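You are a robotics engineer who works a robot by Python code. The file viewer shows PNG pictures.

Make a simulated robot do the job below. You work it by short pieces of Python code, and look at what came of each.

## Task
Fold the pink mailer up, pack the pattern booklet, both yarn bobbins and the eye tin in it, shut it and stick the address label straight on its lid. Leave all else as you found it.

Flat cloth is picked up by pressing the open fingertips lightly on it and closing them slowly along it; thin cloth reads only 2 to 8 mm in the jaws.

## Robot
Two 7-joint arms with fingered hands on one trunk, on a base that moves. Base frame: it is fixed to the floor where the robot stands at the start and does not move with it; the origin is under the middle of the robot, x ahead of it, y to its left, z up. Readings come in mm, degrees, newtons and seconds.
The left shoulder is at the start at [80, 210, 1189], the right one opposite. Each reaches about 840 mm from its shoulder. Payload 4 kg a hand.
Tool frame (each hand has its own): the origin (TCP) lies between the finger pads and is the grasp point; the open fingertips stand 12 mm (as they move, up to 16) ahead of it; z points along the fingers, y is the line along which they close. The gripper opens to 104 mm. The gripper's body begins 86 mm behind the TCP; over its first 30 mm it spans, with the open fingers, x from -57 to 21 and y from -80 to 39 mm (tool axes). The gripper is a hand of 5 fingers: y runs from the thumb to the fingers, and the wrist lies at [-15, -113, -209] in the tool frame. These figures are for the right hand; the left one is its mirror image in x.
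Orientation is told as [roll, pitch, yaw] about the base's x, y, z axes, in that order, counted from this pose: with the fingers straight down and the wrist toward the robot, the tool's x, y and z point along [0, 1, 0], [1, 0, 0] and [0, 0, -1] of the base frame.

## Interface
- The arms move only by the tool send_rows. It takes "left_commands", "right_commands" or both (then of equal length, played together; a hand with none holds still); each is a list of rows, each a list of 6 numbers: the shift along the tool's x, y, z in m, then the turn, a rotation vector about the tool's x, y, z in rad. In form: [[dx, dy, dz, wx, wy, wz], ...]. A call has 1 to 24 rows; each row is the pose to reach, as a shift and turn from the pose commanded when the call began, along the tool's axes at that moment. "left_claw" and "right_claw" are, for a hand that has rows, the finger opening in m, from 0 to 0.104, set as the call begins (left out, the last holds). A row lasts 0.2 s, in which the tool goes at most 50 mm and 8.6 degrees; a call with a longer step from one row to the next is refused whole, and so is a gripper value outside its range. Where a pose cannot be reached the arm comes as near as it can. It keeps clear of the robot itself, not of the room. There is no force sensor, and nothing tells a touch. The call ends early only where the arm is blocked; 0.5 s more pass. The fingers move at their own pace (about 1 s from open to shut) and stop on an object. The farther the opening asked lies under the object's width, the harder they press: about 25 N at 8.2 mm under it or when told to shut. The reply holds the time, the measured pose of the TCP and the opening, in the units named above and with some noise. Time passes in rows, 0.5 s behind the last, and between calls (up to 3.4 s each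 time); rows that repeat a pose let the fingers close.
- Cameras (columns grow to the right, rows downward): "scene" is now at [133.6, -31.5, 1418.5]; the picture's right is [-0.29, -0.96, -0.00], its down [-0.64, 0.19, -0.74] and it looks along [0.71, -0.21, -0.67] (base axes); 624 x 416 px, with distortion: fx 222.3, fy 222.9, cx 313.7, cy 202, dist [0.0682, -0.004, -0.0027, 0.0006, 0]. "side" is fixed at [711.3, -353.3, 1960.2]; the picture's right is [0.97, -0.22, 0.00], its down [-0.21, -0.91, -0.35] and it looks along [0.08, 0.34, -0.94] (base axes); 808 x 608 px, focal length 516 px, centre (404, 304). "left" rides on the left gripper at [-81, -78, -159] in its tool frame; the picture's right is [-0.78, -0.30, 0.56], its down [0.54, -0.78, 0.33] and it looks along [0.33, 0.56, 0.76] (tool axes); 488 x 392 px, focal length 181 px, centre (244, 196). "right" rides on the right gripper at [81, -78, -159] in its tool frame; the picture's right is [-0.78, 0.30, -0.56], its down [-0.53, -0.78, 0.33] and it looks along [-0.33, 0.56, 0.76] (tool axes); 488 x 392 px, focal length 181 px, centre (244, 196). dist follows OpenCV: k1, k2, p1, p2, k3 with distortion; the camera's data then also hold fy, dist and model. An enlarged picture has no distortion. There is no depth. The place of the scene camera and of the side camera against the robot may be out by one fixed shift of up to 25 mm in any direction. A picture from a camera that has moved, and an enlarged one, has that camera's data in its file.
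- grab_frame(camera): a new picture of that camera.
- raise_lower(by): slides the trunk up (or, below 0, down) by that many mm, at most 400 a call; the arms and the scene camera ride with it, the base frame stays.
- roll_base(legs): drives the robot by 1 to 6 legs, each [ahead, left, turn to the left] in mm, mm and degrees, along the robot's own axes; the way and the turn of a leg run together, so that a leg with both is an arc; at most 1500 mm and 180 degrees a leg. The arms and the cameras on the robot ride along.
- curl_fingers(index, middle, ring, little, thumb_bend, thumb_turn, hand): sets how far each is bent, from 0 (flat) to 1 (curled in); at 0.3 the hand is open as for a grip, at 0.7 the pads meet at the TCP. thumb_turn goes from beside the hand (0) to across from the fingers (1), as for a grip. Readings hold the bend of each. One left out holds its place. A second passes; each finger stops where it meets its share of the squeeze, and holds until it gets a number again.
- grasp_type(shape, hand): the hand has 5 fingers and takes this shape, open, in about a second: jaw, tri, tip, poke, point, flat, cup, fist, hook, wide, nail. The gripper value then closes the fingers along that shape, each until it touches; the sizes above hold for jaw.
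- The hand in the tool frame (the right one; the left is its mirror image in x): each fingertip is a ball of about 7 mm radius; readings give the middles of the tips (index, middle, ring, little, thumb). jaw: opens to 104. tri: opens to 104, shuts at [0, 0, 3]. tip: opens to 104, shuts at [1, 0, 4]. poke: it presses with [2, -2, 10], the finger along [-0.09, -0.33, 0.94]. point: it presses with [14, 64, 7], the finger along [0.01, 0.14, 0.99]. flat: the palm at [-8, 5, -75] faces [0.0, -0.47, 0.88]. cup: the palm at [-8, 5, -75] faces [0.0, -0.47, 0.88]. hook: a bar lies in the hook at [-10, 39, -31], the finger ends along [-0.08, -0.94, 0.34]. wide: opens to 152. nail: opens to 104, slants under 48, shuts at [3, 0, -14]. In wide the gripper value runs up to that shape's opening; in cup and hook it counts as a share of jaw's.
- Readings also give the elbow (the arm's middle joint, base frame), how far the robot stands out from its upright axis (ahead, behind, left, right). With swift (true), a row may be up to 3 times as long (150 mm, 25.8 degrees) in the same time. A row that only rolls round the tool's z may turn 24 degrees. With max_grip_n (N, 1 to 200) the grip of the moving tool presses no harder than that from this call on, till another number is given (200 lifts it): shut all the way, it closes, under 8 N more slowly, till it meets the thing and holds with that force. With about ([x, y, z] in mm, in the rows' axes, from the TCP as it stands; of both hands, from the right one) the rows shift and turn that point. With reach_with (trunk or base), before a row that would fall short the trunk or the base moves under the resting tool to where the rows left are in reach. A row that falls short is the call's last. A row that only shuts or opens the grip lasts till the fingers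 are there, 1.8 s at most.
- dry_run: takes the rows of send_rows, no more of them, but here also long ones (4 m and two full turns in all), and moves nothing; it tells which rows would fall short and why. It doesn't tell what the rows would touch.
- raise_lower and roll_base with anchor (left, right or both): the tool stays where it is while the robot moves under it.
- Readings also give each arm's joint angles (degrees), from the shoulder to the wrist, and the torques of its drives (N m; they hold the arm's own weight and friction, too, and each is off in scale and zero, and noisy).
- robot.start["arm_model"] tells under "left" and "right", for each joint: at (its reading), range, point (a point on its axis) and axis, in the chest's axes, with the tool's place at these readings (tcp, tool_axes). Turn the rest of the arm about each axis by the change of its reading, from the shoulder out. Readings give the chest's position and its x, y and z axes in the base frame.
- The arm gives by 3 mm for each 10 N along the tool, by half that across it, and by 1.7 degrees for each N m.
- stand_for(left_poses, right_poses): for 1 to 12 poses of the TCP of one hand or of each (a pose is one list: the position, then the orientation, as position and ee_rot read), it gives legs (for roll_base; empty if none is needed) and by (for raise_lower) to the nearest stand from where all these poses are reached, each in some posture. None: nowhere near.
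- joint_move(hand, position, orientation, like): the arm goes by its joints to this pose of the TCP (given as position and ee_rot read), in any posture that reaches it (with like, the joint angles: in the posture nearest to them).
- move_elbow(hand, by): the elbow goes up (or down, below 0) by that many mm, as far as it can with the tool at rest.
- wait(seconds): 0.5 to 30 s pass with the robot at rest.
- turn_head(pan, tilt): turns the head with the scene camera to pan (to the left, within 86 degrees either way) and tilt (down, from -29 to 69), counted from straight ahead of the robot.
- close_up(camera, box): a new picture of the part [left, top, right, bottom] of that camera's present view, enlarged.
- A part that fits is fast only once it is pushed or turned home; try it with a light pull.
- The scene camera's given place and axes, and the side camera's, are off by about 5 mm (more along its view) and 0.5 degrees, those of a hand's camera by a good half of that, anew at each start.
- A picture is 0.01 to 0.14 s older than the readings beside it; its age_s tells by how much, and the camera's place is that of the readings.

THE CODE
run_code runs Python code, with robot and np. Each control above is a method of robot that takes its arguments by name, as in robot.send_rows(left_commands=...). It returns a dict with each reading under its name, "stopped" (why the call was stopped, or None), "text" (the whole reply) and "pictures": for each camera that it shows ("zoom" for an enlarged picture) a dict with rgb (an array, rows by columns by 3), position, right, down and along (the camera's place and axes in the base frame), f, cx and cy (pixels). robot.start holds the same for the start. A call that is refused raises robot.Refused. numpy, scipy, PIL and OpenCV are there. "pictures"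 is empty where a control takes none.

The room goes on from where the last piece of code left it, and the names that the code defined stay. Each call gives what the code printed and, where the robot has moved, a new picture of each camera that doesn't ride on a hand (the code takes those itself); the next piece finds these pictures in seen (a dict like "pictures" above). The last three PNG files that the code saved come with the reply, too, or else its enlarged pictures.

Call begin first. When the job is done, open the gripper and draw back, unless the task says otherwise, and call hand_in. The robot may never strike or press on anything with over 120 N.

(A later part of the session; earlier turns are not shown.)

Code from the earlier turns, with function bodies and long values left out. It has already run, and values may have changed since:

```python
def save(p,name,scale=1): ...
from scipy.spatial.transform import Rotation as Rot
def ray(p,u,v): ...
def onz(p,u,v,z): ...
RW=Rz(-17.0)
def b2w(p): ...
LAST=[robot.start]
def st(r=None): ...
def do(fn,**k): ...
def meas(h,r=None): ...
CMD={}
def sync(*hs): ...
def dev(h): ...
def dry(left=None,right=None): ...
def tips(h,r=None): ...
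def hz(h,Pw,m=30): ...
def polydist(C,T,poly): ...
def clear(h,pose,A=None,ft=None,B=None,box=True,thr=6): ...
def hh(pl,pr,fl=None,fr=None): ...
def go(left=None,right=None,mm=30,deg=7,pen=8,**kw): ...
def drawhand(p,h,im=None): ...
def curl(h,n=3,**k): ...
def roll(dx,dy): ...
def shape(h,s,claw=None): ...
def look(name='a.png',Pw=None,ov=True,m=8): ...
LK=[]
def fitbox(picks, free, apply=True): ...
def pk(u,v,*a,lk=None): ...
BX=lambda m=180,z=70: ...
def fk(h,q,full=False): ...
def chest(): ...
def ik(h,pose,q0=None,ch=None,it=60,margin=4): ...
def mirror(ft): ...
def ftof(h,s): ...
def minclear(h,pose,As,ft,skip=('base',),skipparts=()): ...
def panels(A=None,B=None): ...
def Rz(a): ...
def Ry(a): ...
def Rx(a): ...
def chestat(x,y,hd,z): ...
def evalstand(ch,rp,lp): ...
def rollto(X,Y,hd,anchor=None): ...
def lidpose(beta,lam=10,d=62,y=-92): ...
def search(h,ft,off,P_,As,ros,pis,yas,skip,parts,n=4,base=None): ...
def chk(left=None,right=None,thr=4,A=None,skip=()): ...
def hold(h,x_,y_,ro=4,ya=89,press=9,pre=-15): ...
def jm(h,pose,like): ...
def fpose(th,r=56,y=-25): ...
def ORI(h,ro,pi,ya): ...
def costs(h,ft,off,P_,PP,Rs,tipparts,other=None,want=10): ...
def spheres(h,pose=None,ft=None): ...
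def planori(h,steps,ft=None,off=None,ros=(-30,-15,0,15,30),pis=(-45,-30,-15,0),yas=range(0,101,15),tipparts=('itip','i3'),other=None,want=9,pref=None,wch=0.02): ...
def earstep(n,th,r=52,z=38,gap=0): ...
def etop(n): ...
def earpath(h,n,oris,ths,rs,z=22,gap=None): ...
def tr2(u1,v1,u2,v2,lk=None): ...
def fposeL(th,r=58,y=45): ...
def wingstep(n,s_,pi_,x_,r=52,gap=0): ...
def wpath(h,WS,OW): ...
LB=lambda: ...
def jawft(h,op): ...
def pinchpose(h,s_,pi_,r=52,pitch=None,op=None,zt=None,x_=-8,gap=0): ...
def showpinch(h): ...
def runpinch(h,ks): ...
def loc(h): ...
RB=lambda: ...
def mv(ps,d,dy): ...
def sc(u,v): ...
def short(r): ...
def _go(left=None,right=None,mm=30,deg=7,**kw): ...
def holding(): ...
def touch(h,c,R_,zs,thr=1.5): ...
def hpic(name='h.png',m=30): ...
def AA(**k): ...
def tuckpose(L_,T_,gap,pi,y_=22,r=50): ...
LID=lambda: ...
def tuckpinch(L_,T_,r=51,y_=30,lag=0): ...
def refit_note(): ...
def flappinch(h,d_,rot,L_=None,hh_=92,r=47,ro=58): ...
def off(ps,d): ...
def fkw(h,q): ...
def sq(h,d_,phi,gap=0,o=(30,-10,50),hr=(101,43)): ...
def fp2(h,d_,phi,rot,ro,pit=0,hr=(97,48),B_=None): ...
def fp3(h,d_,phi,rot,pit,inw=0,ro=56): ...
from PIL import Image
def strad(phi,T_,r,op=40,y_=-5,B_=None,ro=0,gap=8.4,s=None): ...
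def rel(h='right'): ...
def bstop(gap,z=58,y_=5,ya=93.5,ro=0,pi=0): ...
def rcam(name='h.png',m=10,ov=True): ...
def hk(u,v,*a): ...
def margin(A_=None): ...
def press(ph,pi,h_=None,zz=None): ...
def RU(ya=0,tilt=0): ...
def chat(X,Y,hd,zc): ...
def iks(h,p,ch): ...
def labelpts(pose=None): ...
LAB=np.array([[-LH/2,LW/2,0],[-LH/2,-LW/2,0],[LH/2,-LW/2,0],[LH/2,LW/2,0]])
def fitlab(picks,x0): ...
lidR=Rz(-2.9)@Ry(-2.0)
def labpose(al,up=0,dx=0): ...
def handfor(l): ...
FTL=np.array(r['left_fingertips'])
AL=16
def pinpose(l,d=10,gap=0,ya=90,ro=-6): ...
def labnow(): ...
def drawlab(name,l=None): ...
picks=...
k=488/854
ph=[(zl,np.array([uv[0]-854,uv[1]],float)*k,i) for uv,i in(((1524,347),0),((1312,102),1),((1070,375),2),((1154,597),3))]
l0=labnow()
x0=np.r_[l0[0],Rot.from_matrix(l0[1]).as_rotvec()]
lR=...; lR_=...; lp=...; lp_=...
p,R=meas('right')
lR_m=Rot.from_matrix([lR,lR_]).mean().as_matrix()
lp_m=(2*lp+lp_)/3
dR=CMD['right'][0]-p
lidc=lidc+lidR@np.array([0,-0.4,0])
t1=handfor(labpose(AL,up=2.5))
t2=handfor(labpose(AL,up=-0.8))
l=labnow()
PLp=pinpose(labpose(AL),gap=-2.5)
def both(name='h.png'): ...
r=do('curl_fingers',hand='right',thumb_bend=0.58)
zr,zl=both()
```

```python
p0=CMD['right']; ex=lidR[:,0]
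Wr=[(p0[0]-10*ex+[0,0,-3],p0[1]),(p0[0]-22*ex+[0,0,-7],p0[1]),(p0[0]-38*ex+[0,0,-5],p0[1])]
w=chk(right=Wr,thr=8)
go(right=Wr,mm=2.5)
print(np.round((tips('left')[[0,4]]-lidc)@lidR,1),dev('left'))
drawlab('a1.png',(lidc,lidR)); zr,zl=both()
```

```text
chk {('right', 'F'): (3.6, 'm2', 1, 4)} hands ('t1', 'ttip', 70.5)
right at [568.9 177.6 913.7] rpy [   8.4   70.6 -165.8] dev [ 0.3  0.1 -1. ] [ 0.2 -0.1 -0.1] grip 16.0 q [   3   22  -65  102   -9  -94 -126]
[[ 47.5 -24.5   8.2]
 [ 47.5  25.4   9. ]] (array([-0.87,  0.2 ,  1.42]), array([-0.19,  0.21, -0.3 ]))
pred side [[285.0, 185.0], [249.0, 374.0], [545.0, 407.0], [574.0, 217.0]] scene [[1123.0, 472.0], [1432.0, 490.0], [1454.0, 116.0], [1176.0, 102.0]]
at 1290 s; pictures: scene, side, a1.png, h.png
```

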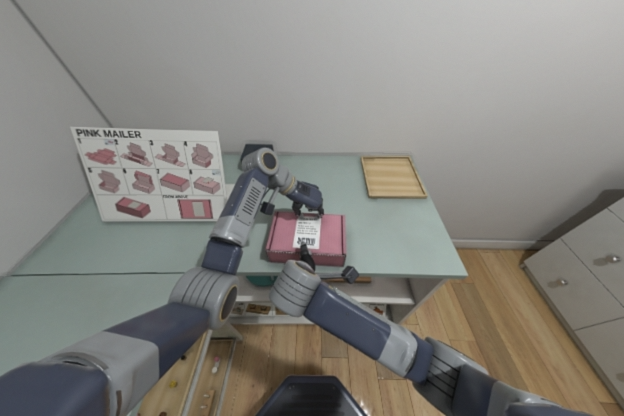

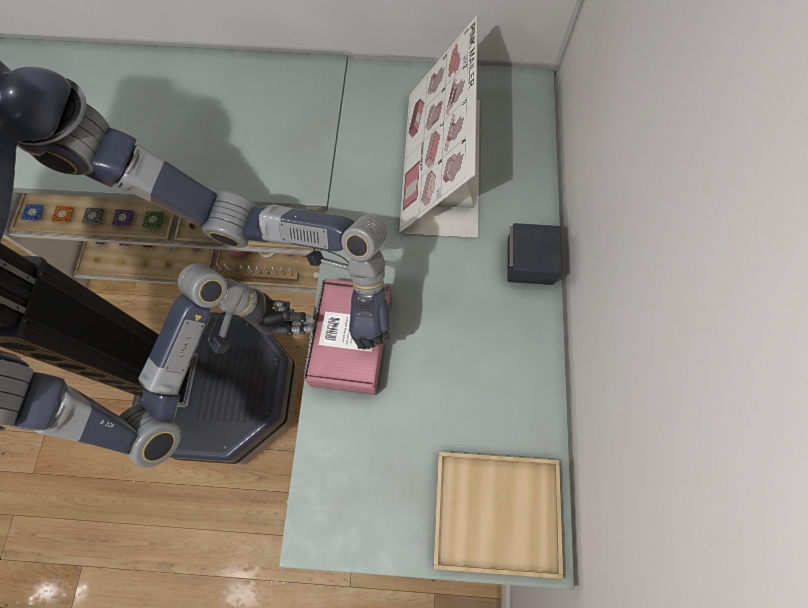

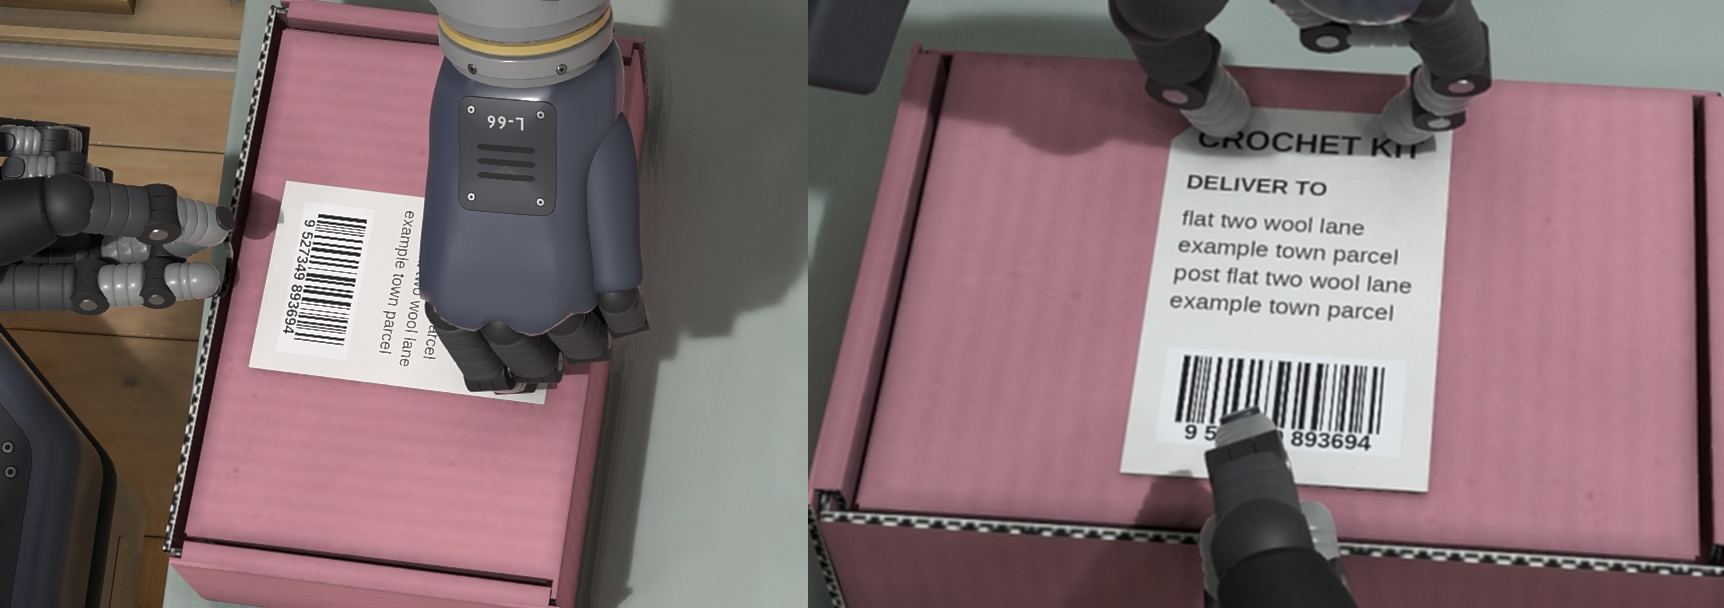

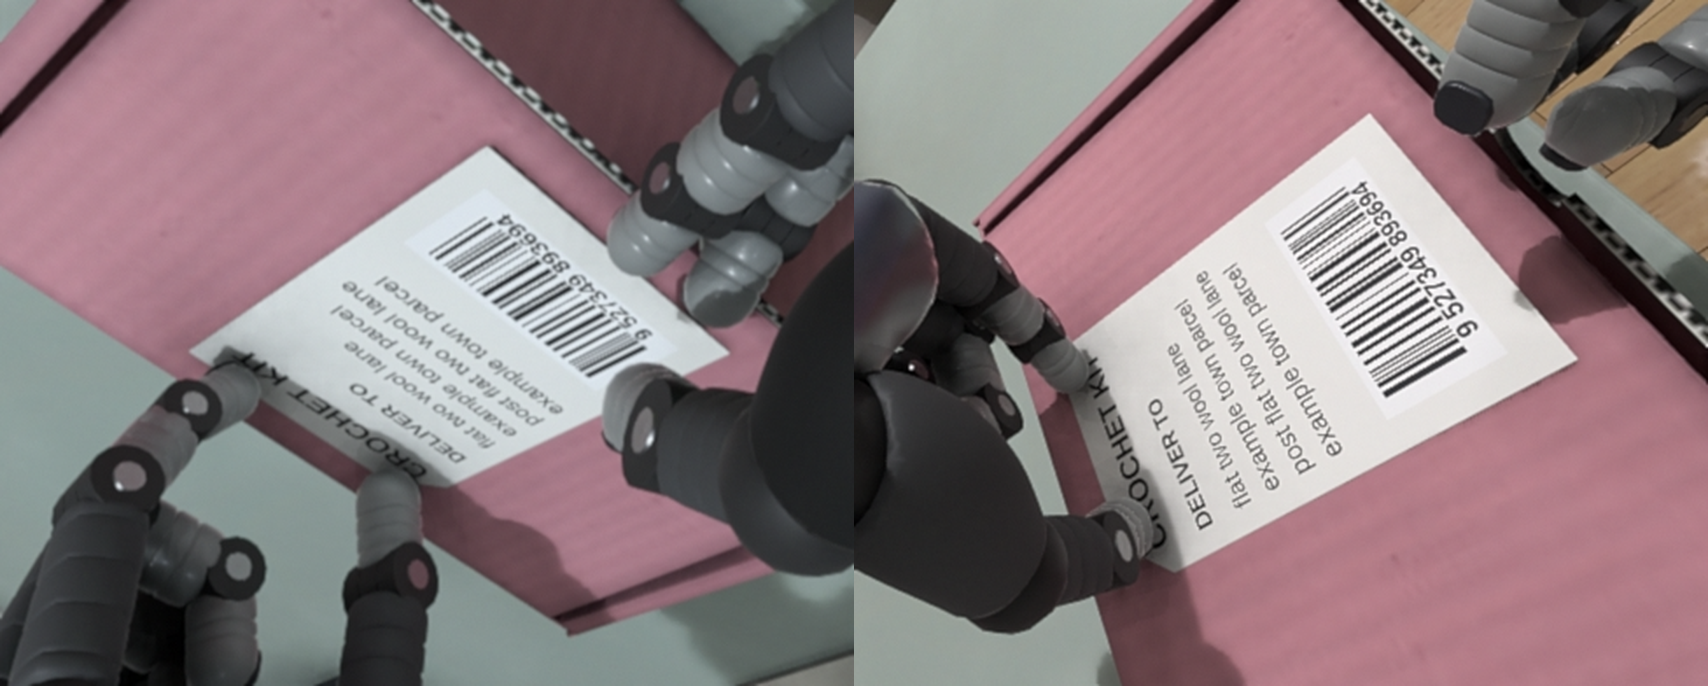

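```python
p0=CMD['right']
Wr=[(p0[0]+[-25,-10,25],p0[1]),(np.array([560,40,985.]),RU(0,15)),(np.array([590,-70,1000.]),RU(-10,10))]
w=chk(right=Wr,thr=8); r=dry(right=Wr)
if 'every row' in r['text']: go(right=Wr,mm=15,deg=4)
Rp=CMD['left'][1]; mL=(FTL[0]+FTL[4])/2
def lp_(x_,y_,z_): return (lidc+lidR@np.array([x_,y_,z_])-Rp@mL,Rp)
def pressat(x_,y_=0,zp=4.6,**k):
    go(left=[lp_(x_,y_,16)],mm=12,quiet=True,**k)
    r=go(left=[lp_(x_,y_,10),lp_(x_,y_,zp)]+[lp_(x_,y_,zp)]*4,mm=3,quiet=True)
    print(x_,y_,np.round(dev('left')[0],1),np.round((tips('left')[[0,4]]-lidc)@lidR,1).tolist(),r['left_joint torques'])
    go(left=[lp_(x_,y_,16)],mm=5,quiet=True)
r=go(left=[lp_(47.5,0,4.6)]*5,mm=2); go(left=[lp_(47.5,0,16)],mm=4,quiet=True)
for x_ in(24,0,-24,-46): pressat(x_)
drawlab('a1.png',(lidc,lidR))
```

```text
chk {} hands ('palm', 'ttip', 101.7)
every row is in reach
right fingertips at the last pose, as now bent (base frame): [[543.0, -249.0, 994.0], [549.0, -231.0, 996.0], [498.0, -188.0, 1015.0], [498.0, -176.0, 1017.0], [550.0, -240.0, 1023.0]]
right at [588.6 -70.1 999.7] rpy [ -0.3  80.1 169.6] dev [-1.4 -0.1 -0.3] [ 0.  -0.1 -0.1] grip 16.0 q [  42   -1  -50  128  -13  -86 -166]
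left at [699.6 169.9 907.1] rpy [  8.2  -0.6 -93.1] dev [ 0.7 -0.4  4.6] [-0.6 -0.2 -0.2] grip 35.9 q [ -6  47  -7  56  41 -88 -80]
24 0 [-0.9  0.7  5.6] [[22.4, -23.7, 10.7], [22.6, 25.1, 10.3]] [0.07, 9.93, -0.9, 1.87, -0.27, 0.16, -0.16]
0 0 [ 0.3 -0.8  5.8] [[0.6, -25.7, 10.1], [-0.1, 24.6, 11.4]] [0.49, 8.68, -0.89, 2.18, -0.76, 0.43, -0.21]
-24 0 [ 1.5 -0.5  6.2] [[-22.2, -25.4, 10.5], [-22.9, 25.1, 10.1]] [-0.45, 6.23, -1.51, 1.51, -0.65, -0.36, -0.13]
-46 0 [-1.   0.2  4.6] [[-47.9, -25.2, 8.2], [-47.5, 26.0, 9.0]] [0.06, 7.48, -0.73, 1.66, -0.77, 0.53, -0.26]
pred side [[285.0, 185.0], [249.0, 374.0], [545.0, 407.0], [574.0, 217.0]] scene [[1120.0, 472.0], [1430.0, 491.0], [1452.0, 116.0], [1174.0, 102.0]]
at 1312 s; pictures: scene, side, a1.png
```

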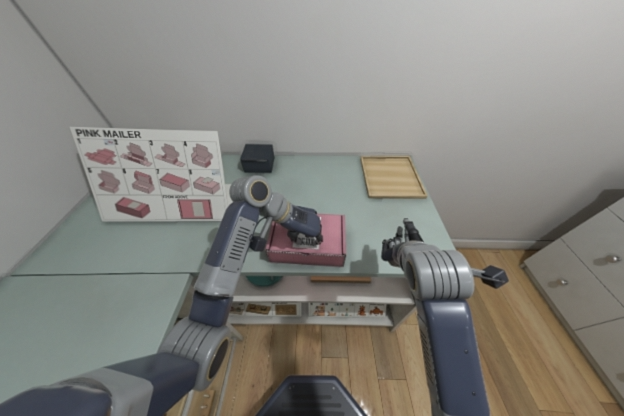

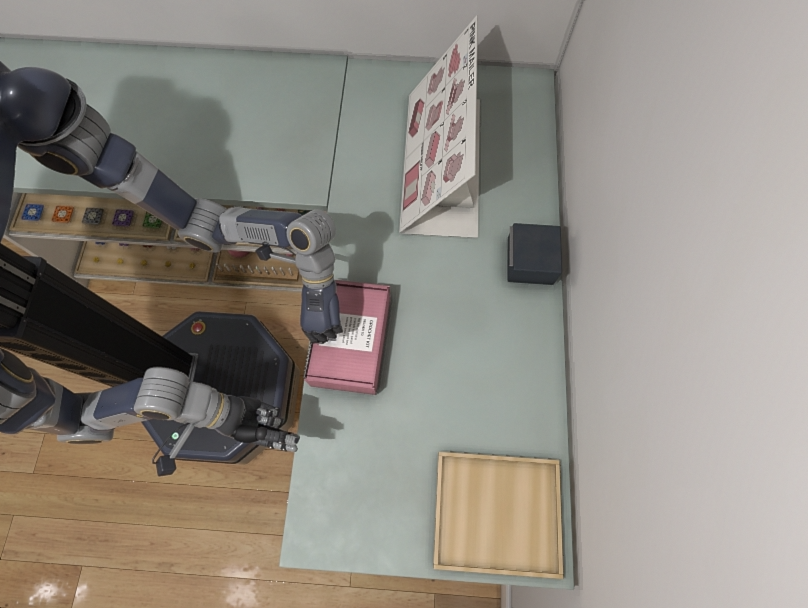

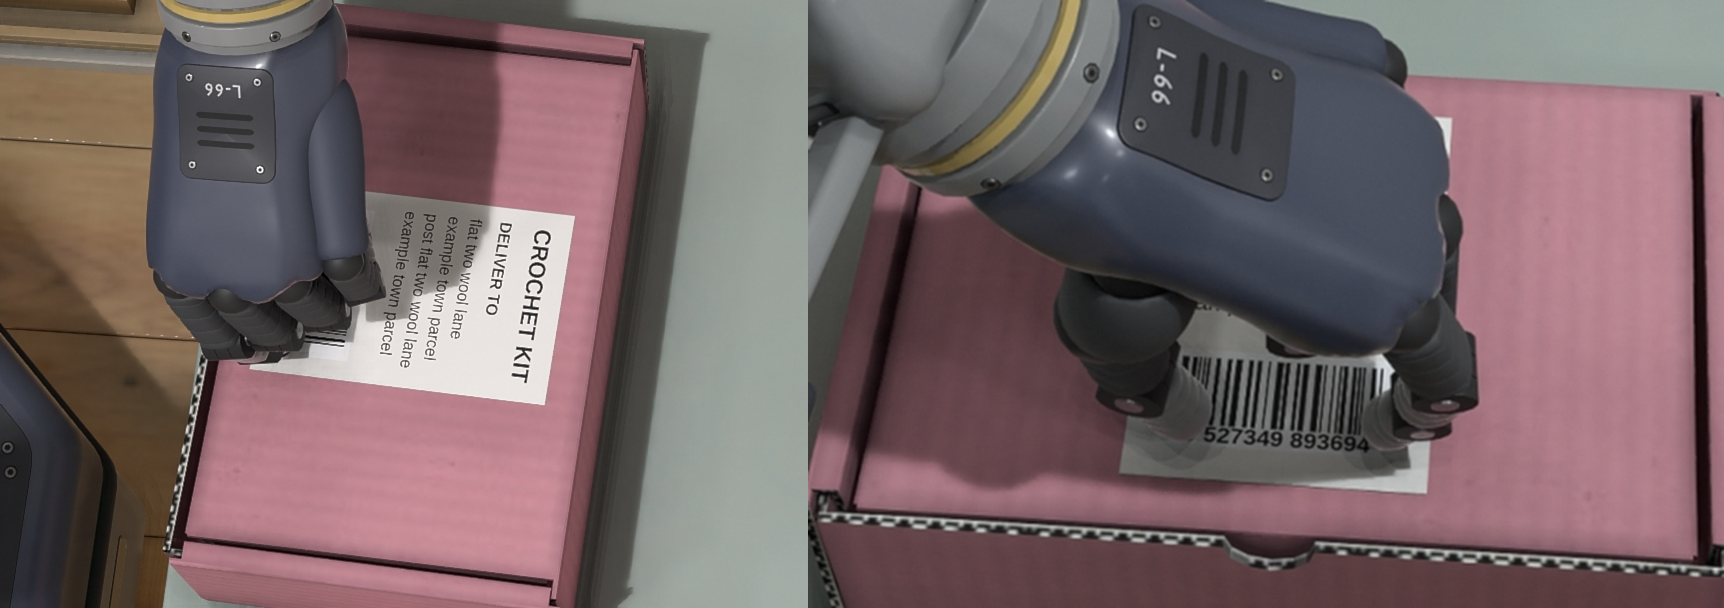

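```python
go(left=[CMD['left']]*3,left_claw=0.006,quiet=True)
for x_ in(-44,-15,0,15,44): pressat(x_,zp=6.0)
Wl=[lp_(30,10,60),(np.array([660,300,990.]),ORI('left',3,-15,50)),(np.array([590,390,1000.]),ORI('left',10,-25,15))]
go(left=Wl[0],mm=12)
zl=hz('left',lidc+LAB@lidR.T,20); save(np.array(Image.fromarray(zl['rgb']).resize((976,784),Image.LANCZOS)),'h.png')
w=chk(left=Wl[1:]); r=dry(left=Wl[1:])
if 'every row' in r['text'] and not w: go(left=Wl[1:],mm=18,deg=6)
drawlab('a1.png',(lidc,lidR))
```

```text
-44 0 [-1.3 -1.2  4.4] [[-46.5, -11.6, 10.2], [-45.5, 8.8, 10.7]] [0.44, 8.43, -0.64, 2.44, -0.55, -0.04, -0.15]
-15 0 [ 1.  -2.3  4.5] [[-15.3, -13.3, 9.8], [-13.9, 7.7, 10.7]] [-0.2, 9.34, -0.99, 2.8, -0.31, 0.0, -0.08]
0 0 [-0.7 -1.8  3.9] [[-2.1, -11.2, 8.9], [-1.4, 8.4, 11.9]] [0.41, 8.46, -0.71, 2.61, -0.37, -0.02, -0.18]
15 0 [-0.7 -0.7  4.3] [[13.0, -11.1, 10.3], [13.5, 9.3, 10.4]] [0.68, 9.34, -0.57, 2.15, -0.49, -0.03, -0.1]
44 0 [-1.1 -1.7  4.7] [[41.1, -10.5, 9.9], [42.1, 8.3, 10.8]] [0.17, 11.16, -0.76, 3.23, -0.24, -0.09, -0.07]
left at [679.5 180.5 957. ] rpy [  8.    0.1 -92.9] dev [-0.5 -0.8 -0.3] [ 0.1 -0.  -0. ] grip 6.1 q [ -5  47  -8  67  42 -97 -74]
chk {} hands ('palm', 'l1', 208.1)
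every row is in reach
left fingertips at the last pose, as now bent (base frame): [[686.0, 193.0, 1000.0], [667.0, 226.0, 1038.0], [673.0, 244.0, 1042.0], [677.0, 255.0, 1045.0], [670.0, 204.0, 992.0]]
left at [ 589.8  387.7 1000.7] rpy [ -9.9 -24.9 -15.2] dev [-0.2 -2.3  0.7] [ 0.1  0.1 -0.2] grip 6.1 q [  9   7  20 119  45 -81 -33]
pred side [[285.0, 185.0], [249.0, 374.0], [545.0, 407.0], [574.0, 217.0]] scene [[1122.0, 482.0], [1432.0, 500.0], [1454.0, 126.0], [1176.0, 111.0]]
at 1336 s; pictures: scene, side, h.png, a1.png
```

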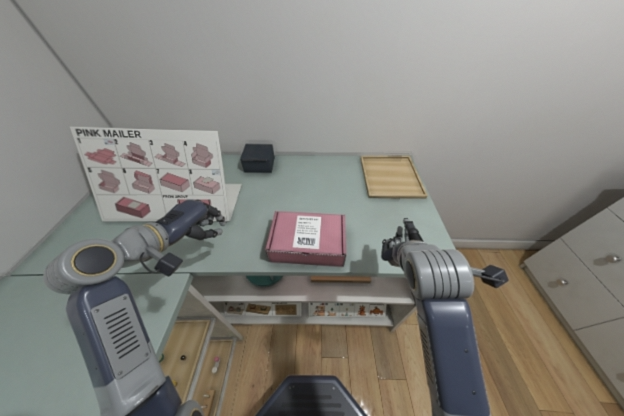

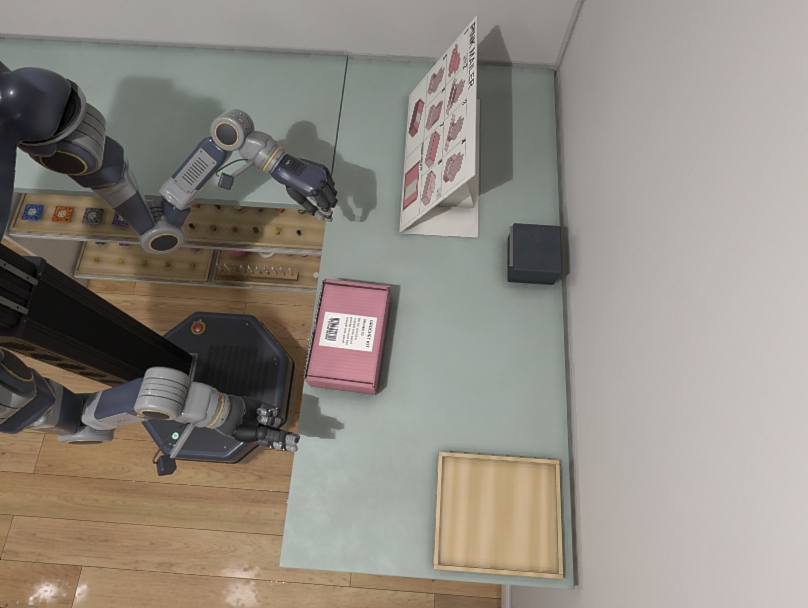

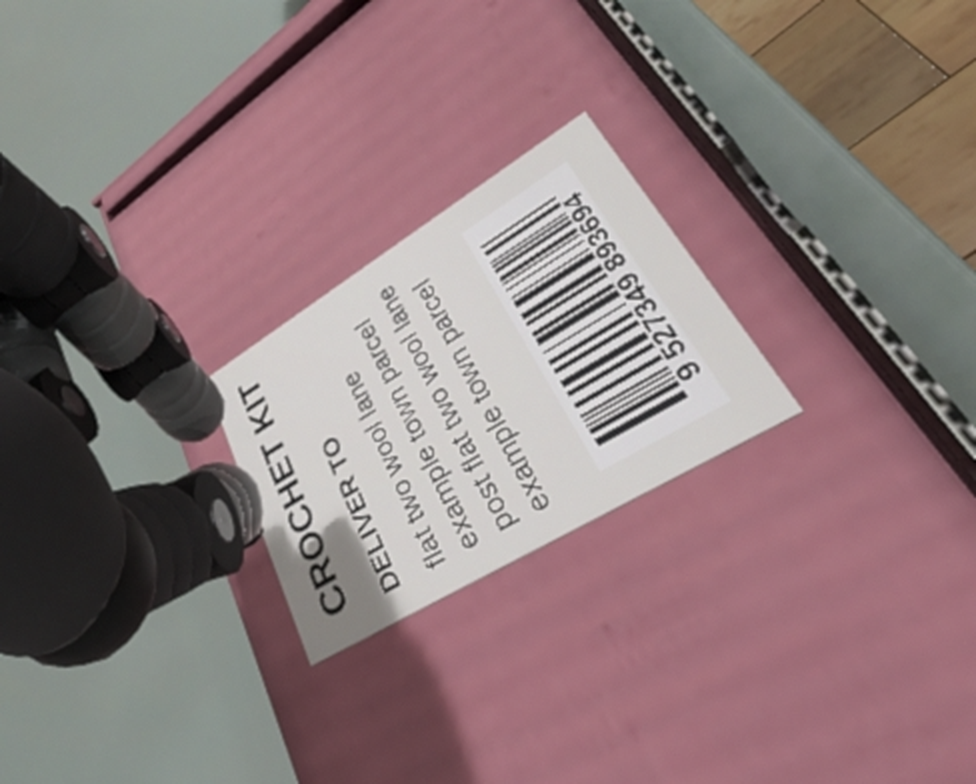

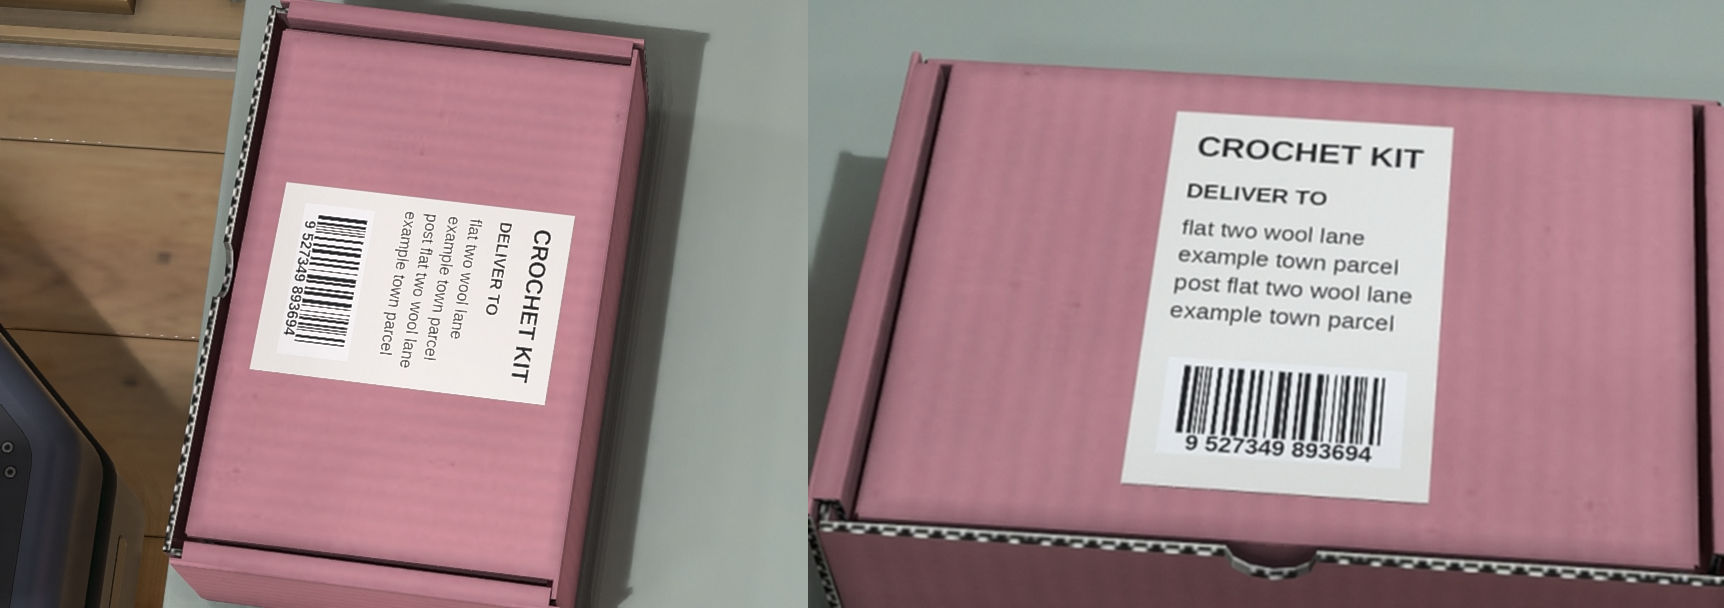

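```python
shape('left','jaw'); shape('right','jaw')
go(left=[CMD['left']]*4,right=[CMD['right']]*4,left_claw=0.1,right_claw=0.1,max_grip_n=200,quiet=True)
rollto(20,157,0); do('wait',seconds=15); sync('left'); sync('right'); st()
drawlab('a1.png',(lidc,lidR))
A=LK[0]
def onlid(u,v,dz=0):
    o_,d_=ray(A,u,v); o_=b2w(o_); d_=RW.T@d_; n=lidR[:,2]; t=((lidc+dz*n-o_)@n)/(d_@n); return ((o_+t*d_-lidc)@lidR)[:2]
La=np.array([onlid(*uv) for uv in((286,182),(250,368),(545,405),(575,216))]); Li=np.array([onlid(*uv,-1) for uv in((283,29),(186,535),(552,579),(631,66))])
ang2=lambda Q:[round(float(np.degrees(np.arctan2(*(Q[j]-Q[i])[::-1]))-k),2) for i,j,k in((0,3,0),(1,2,0),(1,0,90),(2,3,90))]
print(np.round(La,1).tolist(),ang2(La)); print(np.round(Li,1).tolist(),ang2(Li))
s0=robot.start['pictures']['side']['rgb']; s1=robot.grab_frame(camera='side')['pictures']['side']['rgb']
save(np.hstack([s0,s1]),'cmp.png')
```

```text
left [[-5.8, 58.6, 2.3], [10.4, 58.9, 3.9], [27.3, 59.1, 1.5], [42.7, 56.8, -19.0], [-0.4, -59.7, 2.1]] [0.31, 0.3, 0.3, 0.3, 0.33, 0.97]
right [[6.4, 54.4, 3.7], [-11.1, 58.8, 3.4], [-26.7, 60.6, 0.4], [-41.5, 53.9, -17.4], [0.7, -59.9, 1.8]] [0.32, 0.3, 0.3, 0.33, 0.3, 0.97]
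base [ 17.87 156.36   0.  ] -0.3999999999999986 None [array([2. , 1.9, 0.3]), array([ 5.3,  3. , -1. ])]
left W [ 485.7  383.6 1000.6] rot [-9.8, -24.9, -32.8] grip 97.1 q [9.1, 6.7, 20.0, 118.6, 44.7, -81.0, -32.9]
right W [481.9 -74.9 999.2] rot [-0.5, 79.9, 152.1] grip 95.5 q [42.1, -0.6, -49.6, 127.7, -12.4, -85.7, -166.0]
base [62.9, 144.3, -17.4] W [ 17.96 156.38] chest z 1249.7 stopped None t 1359.4
pred side [[285.0, 185.0], [249.0, 374.0], [545.0, 407.0], [574.0, 217.0]] scene [[1116.0, 464.0], [1426.0, 478.0], [1447.0, 135.0], [1165.0, 124.0]]
[[-56.7, 39.6], [-57.2, -36.0], [56.6, -37.3], [57.2, 38.5]] [-0.54, -0.69, -0.35, -0.47]
[[-69.5, 103.3], [-69.7, -102.1], [68.7, -102.4], [70.3, 103.1]] [-0.1, -0.14, -0.04, -0.44]
at 1359 s; pictures: scene, side, a1.png, cmp.png
```

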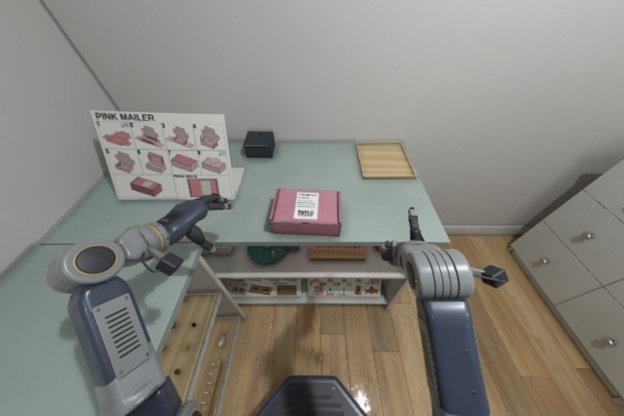

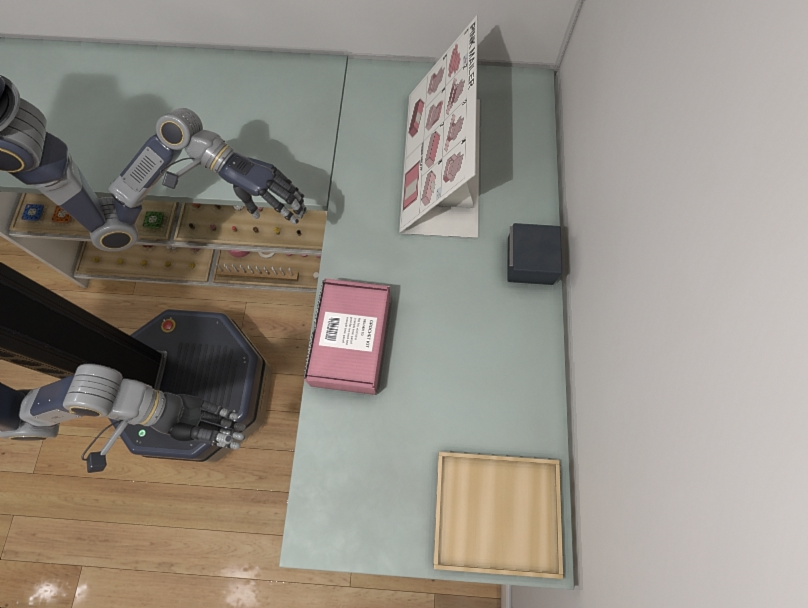

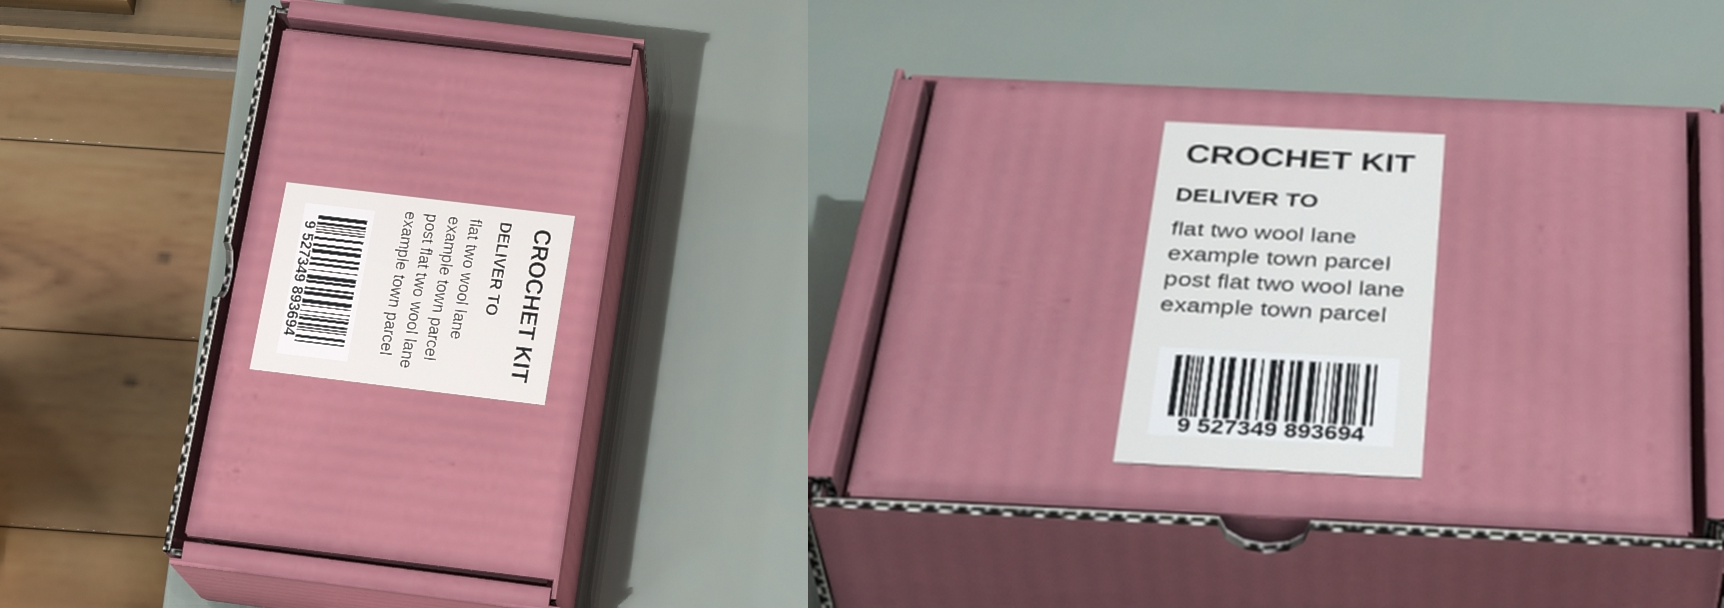

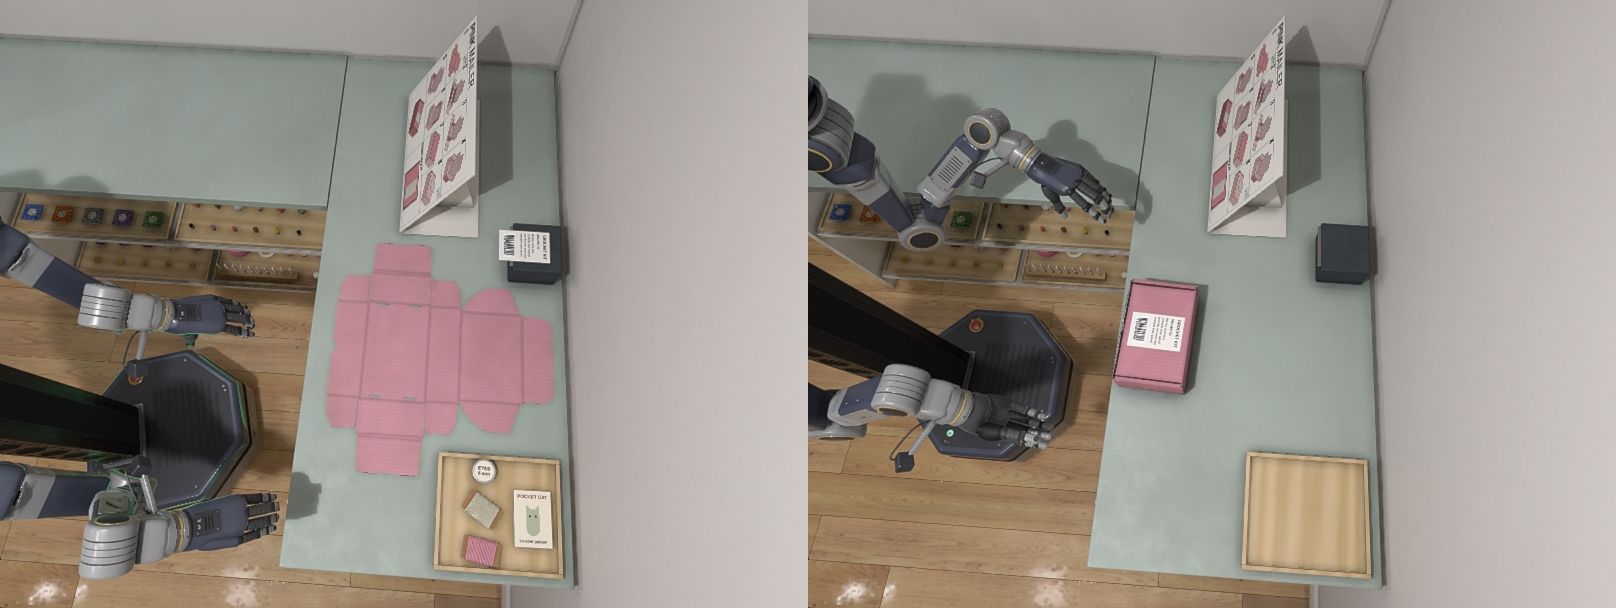

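Request:
hand_in()

```text
Handed in.
```

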